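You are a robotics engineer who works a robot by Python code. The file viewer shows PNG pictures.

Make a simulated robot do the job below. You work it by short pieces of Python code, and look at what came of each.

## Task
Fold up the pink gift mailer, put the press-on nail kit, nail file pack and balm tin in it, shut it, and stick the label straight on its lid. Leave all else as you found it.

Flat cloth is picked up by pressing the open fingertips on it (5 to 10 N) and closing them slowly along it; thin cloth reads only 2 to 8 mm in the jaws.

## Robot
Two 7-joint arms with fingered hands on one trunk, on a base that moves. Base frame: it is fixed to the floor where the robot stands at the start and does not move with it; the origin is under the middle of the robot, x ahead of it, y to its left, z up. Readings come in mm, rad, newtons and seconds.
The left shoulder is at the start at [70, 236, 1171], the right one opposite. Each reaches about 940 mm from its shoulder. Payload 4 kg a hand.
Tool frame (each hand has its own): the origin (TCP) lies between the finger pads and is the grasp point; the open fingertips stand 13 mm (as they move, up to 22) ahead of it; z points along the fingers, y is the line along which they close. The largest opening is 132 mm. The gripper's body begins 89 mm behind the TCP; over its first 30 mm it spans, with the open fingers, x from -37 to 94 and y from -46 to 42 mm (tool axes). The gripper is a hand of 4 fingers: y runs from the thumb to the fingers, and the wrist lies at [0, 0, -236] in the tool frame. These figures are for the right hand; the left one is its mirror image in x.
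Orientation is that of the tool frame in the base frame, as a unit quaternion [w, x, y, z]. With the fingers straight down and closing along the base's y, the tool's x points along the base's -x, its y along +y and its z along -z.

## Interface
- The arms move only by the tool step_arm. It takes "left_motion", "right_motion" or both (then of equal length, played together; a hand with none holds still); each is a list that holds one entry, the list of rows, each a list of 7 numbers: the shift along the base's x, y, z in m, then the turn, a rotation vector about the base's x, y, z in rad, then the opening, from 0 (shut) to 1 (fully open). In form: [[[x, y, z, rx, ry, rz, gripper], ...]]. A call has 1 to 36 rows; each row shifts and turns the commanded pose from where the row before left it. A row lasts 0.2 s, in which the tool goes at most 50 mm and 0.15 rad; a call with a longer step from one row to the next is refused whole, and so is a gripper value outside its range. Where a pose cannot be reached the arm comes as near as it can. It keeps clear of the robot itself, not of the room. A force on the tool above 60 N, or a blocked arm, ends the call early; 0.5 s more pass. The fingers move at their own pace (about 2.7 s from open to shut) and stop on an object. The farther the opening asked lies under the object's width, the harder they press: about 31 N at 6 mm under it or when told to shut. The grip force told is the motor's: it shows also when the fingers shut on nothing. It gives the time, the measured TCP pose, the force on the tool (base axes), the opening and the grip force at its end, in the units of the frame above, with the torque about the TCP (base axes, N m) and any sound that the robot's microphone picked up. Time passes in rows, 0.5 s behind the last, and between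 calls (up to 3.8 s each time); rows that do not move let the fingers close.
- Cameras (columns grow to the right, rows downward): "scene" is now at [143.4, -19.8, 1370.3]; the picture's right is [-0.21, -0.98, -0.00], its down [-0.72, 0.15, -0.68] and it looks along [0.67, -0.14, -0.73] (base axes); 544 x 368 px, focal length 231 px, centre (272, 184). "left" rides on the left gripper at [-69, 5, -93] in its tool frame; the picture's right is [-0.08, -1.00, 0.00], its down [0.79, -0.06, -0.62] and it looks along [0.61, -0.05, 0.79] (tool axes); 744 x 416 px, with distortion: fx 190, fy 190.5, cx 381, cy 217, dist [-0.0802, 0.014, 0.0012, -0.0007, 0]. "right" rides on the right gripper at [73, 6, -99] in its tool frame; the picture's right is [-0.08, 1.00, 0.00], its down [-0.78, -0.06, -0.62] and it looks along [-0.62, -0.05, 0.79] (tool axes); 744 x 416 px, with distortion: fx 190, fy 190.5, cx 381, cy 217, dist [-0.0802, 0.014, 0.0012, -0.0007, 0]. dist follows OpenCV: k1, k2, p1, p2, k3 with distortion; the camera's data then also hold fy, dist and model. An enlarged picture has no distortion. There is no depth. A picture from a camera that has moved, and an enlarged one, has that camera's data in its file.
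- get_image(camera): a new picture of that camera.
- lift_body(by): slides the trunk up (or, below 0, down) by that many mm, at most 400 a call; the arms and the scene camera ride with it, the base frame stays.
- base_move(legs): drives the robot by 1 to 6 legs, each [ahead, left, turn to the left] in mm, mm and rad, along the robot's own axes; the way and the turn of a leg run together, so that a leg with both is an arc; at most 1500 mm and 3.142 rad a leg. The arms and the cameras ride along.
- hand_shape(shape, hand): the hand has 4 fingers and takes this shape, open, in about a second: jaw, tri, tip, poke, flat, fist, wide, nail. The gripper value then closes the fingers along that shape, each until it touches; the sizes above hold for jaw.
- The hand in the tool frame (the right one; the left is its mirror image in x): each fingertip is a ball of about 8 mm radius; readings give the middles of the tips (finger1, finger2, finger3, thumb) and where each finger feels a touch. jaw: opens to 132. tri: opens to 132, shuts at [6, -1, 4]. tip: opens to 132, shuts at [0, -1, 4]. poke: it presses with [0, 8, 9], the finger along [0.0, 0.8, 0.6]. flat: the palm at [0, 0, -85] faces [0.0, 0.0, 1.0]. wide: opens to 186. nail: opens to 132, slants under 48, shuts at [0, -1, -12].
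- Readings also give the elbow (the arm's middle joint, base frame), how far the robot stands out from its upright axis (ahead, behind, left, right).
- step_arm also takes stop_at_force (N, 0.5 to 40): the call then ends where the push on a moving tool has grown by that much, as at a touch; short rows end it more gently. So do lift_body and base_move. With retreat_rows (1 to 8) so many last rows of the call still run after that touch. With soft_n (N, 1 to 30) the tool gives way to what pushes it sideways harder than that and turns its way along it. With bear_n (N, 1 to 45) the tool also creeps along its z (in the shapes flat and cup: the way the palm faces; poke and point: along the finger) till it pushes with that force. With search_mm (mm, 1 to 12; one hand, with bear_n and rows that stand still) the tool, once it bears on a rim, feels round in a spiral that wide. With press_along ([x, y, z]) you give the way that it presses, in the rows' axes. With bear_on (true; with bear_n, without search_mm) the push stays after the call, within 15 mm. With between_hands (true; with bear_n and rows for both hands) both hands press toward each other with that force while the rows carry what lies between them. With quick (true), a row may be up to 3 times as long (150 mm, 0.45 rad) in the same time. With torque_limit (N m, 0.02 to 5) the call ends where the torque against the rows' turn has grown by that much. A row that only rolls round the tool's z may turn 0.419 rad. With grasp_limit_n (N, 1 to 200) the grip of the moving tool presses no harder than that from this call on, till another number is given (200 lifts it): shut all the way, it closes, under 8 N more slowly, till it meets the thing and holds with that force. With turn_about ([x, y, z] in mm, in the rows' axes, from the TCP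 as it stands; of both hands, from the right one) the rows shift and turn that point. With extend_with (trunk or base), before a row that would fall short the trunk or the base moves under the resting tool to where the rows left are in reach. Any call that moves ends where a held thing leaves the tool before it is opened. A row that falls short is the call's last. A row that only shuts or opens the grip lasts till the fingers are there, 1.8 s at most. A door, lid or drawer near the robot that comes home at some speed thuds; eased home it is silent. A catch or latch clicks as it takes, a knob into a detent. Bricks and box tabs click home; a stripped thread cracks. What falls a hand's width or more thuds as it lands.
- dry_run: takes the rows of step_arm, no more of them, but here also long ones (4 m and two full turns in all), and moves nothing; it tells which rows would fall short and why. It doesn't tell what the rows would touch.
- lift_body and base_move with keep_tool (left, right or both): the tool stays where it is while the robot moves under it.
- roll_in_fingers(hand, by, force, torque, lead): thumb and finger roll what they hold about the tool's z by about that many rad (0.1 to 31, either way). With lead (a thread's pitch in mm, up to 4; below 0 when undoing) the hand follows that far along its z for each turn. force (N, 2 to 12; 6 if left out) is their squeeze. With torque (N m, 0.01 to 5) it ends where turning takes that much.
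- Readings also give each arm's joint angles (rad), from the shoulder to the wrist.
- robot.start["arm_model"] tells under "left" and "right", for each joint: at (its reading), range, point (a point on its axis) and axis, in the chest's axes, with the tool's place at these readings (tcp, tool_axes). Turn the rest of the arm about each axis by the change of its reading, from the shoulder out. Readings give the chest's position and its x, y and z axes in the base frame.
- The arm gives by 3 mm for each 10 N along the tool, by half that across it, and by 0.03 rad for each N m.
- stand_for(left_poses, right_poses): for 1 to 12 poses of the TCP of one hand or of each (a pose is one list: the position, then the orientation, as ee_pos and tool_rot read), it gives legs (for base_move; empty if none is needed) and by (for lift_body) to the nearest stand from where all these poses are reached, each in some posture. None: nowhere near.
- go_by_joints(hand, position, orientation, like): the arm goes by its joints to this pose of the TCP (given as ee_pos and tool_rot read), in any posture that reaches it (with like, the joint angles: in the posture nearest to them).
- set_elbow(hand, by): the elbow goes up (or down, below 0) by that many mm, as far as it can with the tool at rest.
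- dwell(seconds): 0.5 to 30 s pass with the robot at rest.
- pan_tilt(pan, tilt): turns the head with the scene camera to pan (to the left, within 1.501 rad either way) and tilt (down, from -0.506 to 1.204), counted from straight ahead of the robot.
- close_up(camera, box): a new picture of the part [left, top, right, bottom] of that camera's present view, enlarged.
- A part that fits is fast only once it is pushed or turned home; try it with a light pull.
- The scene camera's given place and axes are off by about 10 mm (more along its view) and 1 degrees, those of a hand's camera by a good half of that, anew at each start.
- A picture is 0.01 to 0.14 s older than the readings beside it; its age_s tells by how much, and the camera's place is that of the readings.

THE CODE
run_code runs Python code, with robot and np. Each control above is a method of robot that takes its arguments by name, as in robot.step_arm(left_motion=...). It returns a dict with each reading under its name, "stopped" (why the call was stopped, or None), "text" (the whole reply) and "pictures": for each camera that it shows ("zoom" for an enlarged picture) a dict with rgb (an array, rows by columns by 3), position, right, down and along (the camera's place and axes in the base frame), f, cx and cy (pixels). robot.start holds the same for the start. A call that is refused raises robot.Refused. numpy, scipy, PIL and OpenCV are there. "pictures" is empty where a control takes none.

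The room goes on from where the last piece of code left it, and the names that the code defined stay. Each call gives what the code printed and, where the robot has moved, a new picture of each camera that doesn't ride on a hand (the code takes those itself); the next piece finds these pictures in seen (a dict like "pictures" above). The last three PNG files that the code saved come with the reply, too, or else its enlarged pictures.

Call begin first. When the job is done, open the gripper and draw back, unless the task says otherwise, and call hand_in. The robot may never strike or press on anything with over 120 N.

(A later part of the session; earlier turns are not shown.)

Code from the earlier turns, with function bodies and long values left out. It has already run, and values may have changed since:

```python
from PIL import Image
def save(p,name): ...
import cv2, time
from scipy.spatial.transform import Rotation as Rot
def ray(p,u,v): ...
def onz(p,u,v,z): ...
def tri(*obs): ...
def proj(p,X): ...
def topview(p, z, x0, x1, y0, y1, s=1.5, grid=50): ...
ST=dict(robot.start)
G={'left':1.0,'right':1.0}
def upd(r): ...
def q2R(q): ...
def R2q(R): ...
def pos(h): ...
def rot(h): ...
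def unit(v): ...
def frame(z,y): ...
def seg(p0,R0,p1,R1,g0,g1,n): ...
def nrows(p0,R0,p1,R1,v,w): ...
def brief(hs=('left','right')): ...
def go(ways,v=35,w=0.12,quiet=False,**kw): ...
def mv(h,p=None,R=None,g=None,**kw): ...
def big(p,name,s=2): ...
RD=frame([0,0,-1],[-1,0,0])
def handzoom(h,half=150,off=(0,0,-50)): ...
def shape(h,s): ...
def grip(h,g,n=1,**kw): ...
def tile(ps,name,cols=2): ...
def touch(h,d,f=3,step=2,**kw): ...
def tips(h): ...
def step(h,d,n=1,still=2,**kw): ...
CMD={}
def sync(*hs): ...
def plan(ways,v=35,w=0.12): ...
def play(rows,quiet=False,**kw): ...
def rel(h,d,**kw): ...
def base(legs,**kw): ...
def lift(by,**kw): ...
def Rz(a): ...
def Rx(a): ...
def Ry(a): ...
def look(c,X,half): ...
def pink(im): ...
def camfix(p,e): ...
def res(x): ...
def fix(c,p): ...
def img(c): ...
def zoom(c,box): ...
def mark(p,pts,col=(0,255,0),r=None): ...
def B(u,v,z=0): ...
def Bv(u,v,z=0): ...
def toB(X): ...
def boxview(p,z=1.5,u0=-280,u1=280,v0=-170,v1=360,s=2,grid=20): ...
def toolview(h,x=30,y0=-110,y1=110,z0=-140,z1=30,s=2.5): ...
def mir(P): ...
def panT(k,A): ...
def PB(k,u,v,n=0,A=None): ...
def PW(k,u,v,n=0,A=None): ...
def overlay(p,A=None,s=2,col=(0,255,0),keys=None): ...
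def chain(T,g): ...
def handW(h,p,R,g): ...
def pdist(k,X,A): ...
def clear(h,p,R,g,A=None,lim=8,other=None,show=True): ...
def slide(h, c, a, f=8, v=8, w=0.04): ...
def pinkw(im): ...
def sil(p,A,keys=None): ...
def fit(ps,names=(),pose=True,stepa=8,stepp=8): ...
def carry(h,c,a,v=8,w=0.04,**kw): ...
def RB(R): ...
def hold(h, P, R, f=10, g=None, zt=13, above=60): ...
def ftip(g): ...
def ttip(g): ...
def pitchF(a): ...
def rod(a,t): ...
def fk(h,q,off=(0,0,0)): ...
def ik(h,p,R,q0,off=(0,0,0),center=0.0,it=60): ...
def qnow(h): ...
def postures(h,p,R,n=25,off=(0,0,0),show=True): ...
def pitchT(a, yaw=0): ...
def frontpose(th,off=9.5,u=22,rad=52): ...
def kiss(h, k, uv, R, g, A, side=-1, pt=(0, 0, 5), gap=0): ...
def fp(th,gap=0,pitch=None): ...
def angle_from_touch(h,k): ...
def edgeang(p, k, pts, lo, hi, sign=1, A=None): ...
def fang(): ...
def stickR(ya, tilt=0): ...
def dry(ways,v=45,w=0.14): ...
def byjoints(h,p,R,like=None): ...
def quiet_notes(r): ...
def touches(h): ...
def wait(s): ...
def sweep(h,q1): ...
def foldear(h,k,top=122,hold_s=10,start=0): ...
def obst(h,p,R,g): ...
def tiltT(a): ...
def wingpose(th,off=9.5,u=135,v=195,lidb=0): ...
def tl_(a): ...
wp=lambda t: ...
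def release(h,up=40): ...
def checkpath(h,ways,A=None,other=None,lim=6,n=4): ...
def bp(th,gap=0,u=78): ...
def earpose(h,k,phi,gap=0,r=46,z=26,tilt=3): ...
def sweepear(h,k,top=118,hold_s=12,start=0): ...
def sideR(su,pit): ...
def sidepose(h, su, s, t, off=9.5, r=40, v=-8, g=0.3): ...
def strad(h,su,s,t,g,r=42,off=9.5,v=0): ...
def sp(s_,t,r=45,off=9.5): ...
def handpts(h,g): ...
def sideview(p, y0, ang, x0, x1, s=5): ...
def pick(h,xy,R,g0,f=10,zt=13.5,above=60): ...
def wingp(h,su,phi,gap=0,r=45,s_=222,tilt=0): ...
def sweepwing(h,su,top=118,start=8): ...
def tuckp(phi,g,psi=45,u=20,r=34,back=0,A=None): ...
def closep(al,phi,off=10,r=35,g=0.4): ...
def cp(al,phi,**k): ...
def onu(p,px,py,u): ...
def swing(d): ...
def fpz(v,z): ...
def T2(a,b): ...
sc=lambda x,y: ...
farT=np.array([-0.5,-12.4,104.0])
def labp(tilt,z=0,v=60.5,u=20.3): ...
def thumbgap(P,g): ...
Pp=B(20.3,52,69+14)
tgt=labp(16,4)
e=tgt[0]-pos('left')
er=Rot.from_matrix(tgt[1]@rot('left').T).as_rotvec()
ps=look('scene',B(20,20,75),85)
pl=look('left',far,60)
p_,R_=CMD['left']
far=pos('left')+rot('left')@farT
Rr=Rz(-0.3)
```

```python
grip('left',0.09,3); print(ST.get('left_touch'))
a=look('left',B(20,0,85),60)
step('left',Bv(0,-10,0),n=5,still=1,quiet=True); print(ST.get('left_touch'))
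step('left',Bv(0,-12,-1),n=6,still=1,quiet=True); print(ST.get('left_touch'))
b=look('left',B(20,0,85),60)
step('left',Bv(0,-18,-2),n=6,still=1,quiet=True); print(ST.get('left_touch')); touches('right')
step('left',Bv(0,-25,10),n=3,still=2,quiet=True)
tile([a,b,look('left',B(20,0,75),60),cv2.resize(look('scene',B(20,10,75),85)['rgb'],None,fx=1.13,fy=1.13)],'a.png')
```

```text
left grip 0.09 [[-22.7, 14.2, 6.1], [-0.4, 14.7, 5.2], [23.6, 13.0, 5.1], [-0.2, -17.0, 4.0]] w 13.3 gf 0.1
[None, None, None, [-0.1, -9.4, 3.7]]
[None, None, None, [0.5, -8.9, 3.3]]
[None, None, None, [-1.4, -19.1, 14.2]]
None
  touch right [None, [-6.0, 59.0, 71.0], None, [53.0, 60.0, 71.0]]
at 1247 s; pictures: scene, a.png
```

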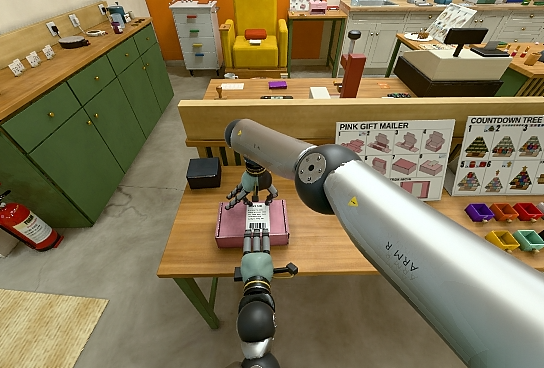

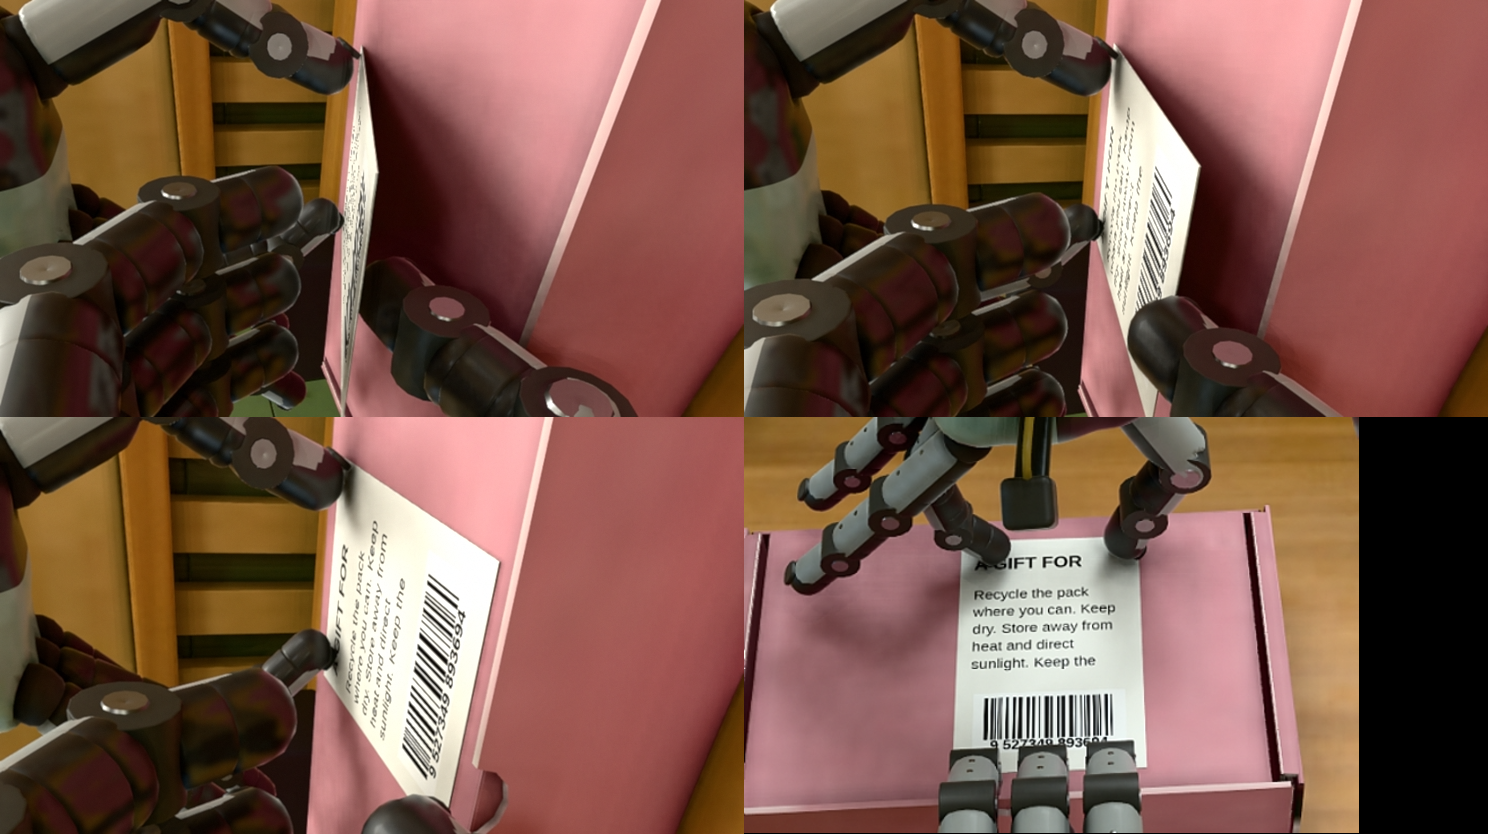

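```python
go({'left':[(CMD['left'][0]+[-30,-20,30],None),([400,-250,930],pitchT(35,-25),0.5)]},quiet=True)
release('right',30); mv('right',[800,-150,950],RB(RD),quiet=True)
def measure(p,z=70.3,name='a.png'):
    s=4; im=boxview(p,z,-125,125,-85,90,s,0); f=im.astype(np.float32)
    wh=((f[...,1]>0.9*f[...,0])&(f[...,1]>140)).astype(np.uint8); wh=cv2.morphologyEx(wh,cv2.MORPH_OPEN,np.ones((15,15),np.uint8))
    c=max(cv2.findContours(cv2.morphologyEx(wh,cv2.MORPH_CLOSE,np.ones((61,61),np.uint8)),cv2.RETR_EXTERNAL,cv2.CHAIN_APPROX_NONE)[0],key=cv2.contourArea)
    (cx,cy),(a,b),an=cv2.minAreaRect(c); print('label centre',round(cx/s-125,1),round(90-cy/s,1),'size',round(a/s,1),round(b/s,1),'angle',round(-((an+45)%90-45),2))
    g=f[...,2]; xs=np.arange(int(35*s),int(215*s),8); ys=[np.argmax(np.diff(cv2.GaussianBlur(g,(0,0),2)[int(8*s):int(26*s),x]))+8*s for x in xs]
    k=np.polyfit(xs,ys,1); print('rear edge v',round(90-np.polyval(k,125*s)/s,1),'angle',round(-np.degrees(np.arctan(k[0])),2))
    return im
ps=look('scene',B(0,0,65),110); Image.fromarray(measure(ps)).save('a.png')
```

```text
label centre 17.3 3.5 size 75.8 116.4 angle -1.4
rear edge v 73.1 angle -0.52
at 1253 s; pictures: scene, a.png
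```

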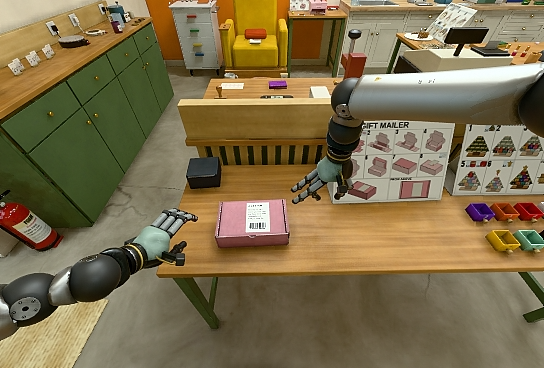

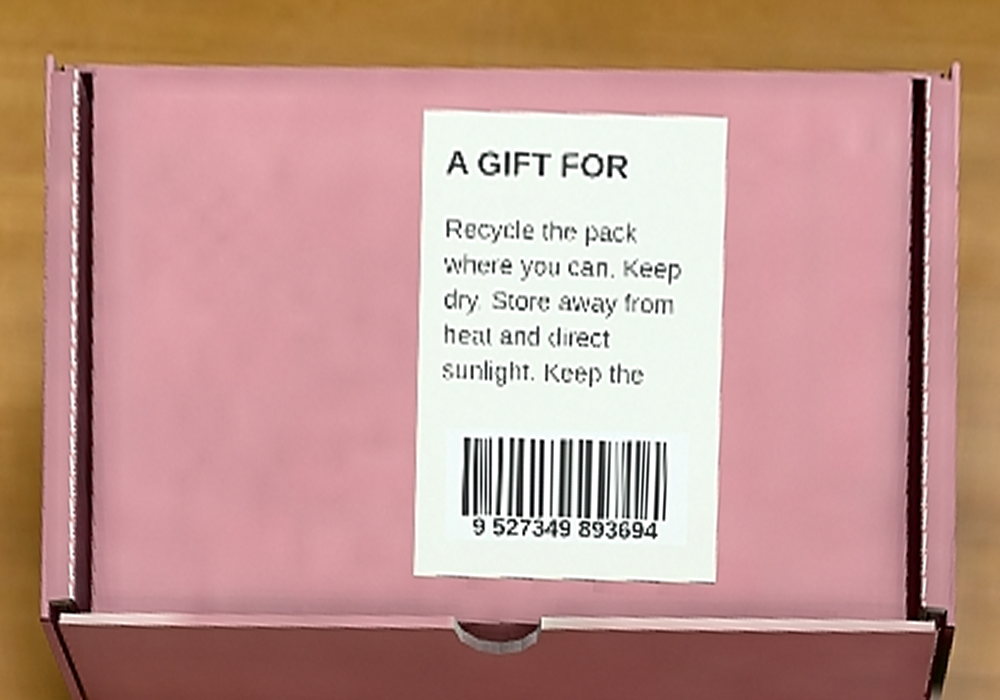

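```python
wait(0.5); sync('right')
def dab(u,v,f=8):
    mv('right',B(u,v,94),RB(RD),quiet=True,v=20); wait(0.5); sync('right'); rel('right',np.r_[(B(u,v)-pos('right'))[:2],0],quiet=True)
    import io,contextlib
    with contextlib.redirect_stdout(io.StringIO()): touch('right',[0,0,-20],2.0,step=2,quiet=True)
    play({'right':[[0,0,0,0,0,0,G['right']]]*8},bear_n=f,press_along=[0,0,-1],quiet=True); touches('right'); print('   F',ST['right_force'])
    play({'right':[[0,0,0.006,0,0,0,G['right']]]*3},quiet=True); wait(0.5); sync('right')
mv('right',B(17,50,130),RB(RD),quiet=True)
for v in (50,26,3,-20,-42): dab(17,v)
grip('right',0.03,3)
for v in (-38,3,45): dab(17,v)
mv('right',B(17,20,140),quiet=True); mv('right',[800,-170,950],RB(RD),quiet=True); wait(3)
ps=look('scene',B(0,0,65),110); Image.fromarray(measure(ps)).save('a.png')
```

```text
touch right [None, [-10.0, 56.0, 71.0], None, [51.0, 57.0, 72.0]]
   F [-0.1, -2.7, 7.1]
  touch right [None, [-10.0, 33.0, 70.0], None, [51.0, 33.0, 70.0]]
   F [-0.2, -1.2, 9.2]
  touch right [None, [-10.0, 8.0, 69.0], None, [51.0, 9.0, 69.0]]
   F [1.4, -0.3, 6.3]
  touch right [None, [-12.0, -15.0, 70.0], None, [49.0, -12.0, 70.0]]
   F [0.7, 0.1, 8.1]
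  touch right [None, [-12.0, -36.0, 67.0], None, [49.0, -35.0, 67.0]]
   F [0.8, -0.7, 8.9]
right grip 0.03 [[22.9, 103.1, -12.0], [-0.3, 9.6, 5.1], [-22.9, 102.8, -11.9], [-0.1, -12.2, 2.5]] w 4.4 gf 0.0
  touch right [None, [9.0, -34.0, 68.0], None, [30.0, -33.0, 69.0]]
   F [1.3, 0.2, 9.7]
  touch right [None, None, None, [30.0, 9.0, 69.0]]
   F [1.6, 0.2, 9.6]
  touch right [None, [12.0, 49.0, 71.0], None, [33.0, 51.0, 70.0]]
   F [0.9, -0.7, 8.0]
label centre 17.3 3.4 size 75.9 116.4 angle -1.37
rear edge v 73.0 angle -0.51
at 1324 s; pictures: scene, a.png
```

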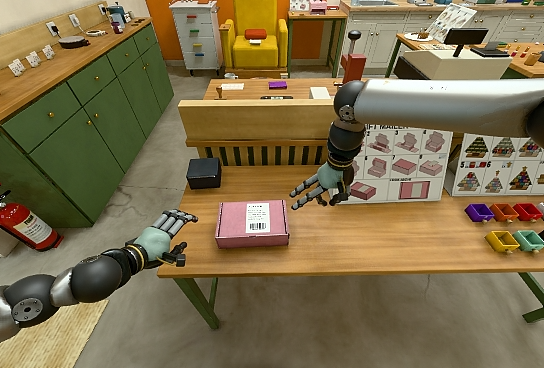

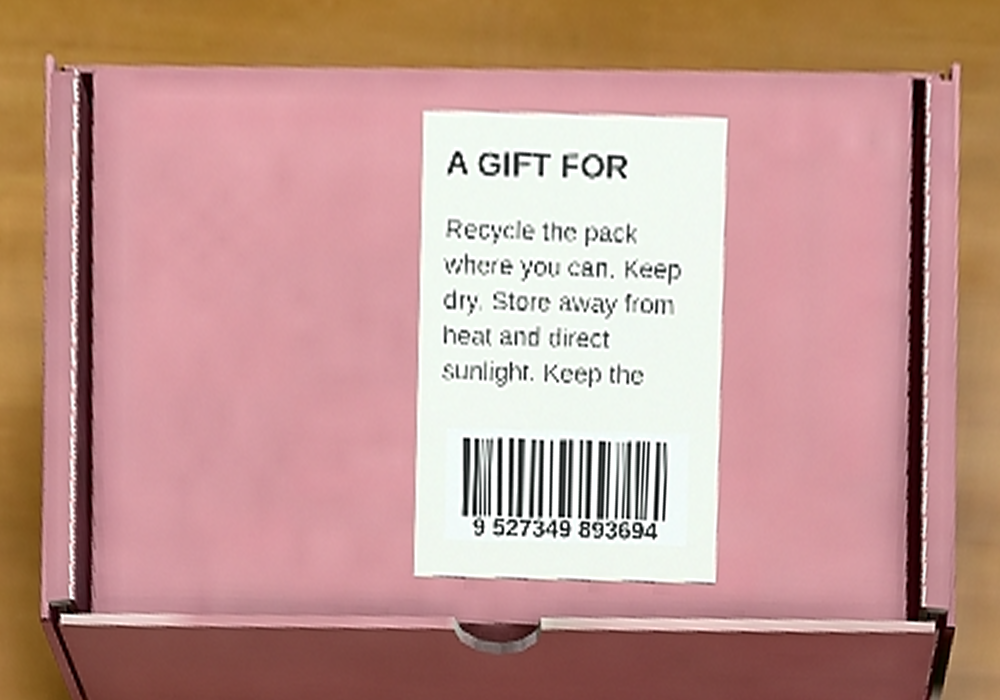

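```python
mv('right',[860,-260,980],RD); shape('right','jaw'); grip('right',1,3); mv('left',[360,-280,970]); grip('left',1,3); wait(5)
ps=look('scene',B(0,0,65),110)
try:
    print(measure(ps))
except Exception as e:
    print('measure err',e)
```

```text
right p [ 859.1 -261.4  980.6] z [ 0.004  0.004 -1.   ] y [-1.    -0.003 -0.004] F [0.7, 0.5, -0.8] w 3.5 gf 0.0
right jaw [[23.3, 75.9, 4.2], [0.3, 70.7, 6.6], [-23.3, 74.8, 5.1], [0.2, -68.9, 6.3]] 131.6 [ 859.3 -260.3  980.9]
right grip 1 [[22.5, 74.3, 5.1], [0.4, 74.0, 5.6], [-23.2, 74.2, 4.8], [0.6, -75.9, 4.6]] w 131.8 gf 0.0
  left p [ 358.4 -283.5  973.3] z [ 0.314  0.757 -0.573] y [0.217 0.53  0.82 ] F [0.5, 0.1, 0.2] w 65.2 gf 0.1
  off target left [-1.6 -3.5  3.3] 0.004
left grip 1 [[-22.7, 73.8, 5.5], [0.0, 73.2, 5.2], [22.7, 74.0, 5.3], [0.2, -76.0, 4.1]] w 131.4 gf 0.1
label centre 17.3 3.4 size 75.9 116.4 angle -1.41
rear edge v 73.0 angle -0.51
[[[168 121  47]
  [168 120  47]
  [168 121  47]
  ...
  [157 111  44]
  [157 111  43]
  [156 110  43]]

 [[169 121  48]
  [168 121  47]
  [167 120  46]
  ...
  [157 111  44]
  [157 111  44]
  [156 110  43]]

 [[169 122  48]
  [168 121  47]
  [167 120  46]
  ...
  [157 111  44]
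  [157 111  44]
  [156 110  44]]

 ...

 [[161 115  60]
  [161 115  59]
  [160 114  58]
  ...
  [182 141  97]
  [183 142  98]
  [185 143  99]]

 [[162 116  60]
  [162 116  60]
  [161 115  59]
  ...
  [182 141  97]
  [184 142  98]
  [185 143  99]]

 [[162 116  60]
  [162 116  60]
  [161 116  60]
  ...
  [183 141  98]
  [184 142  98]
  [185 143  99]]]
at 1335 s; pictures: scene, 1140_zoom.png
```

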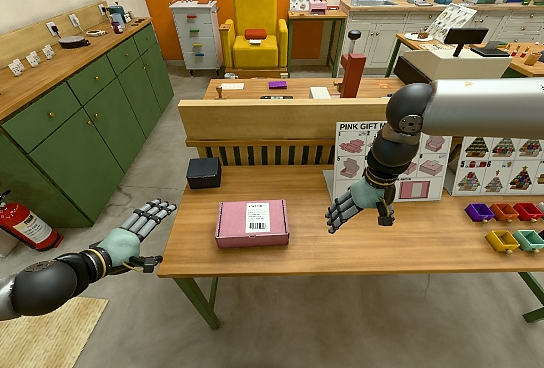

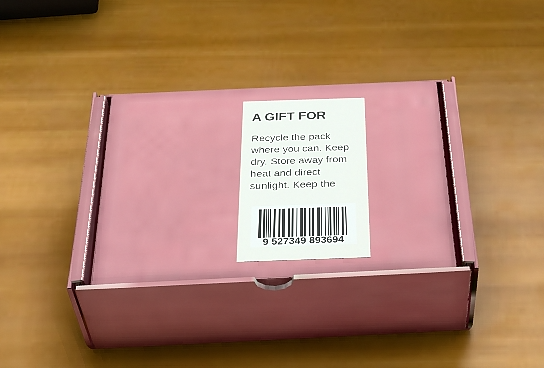

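Request:
hand_in()

```text
Handed in.
```

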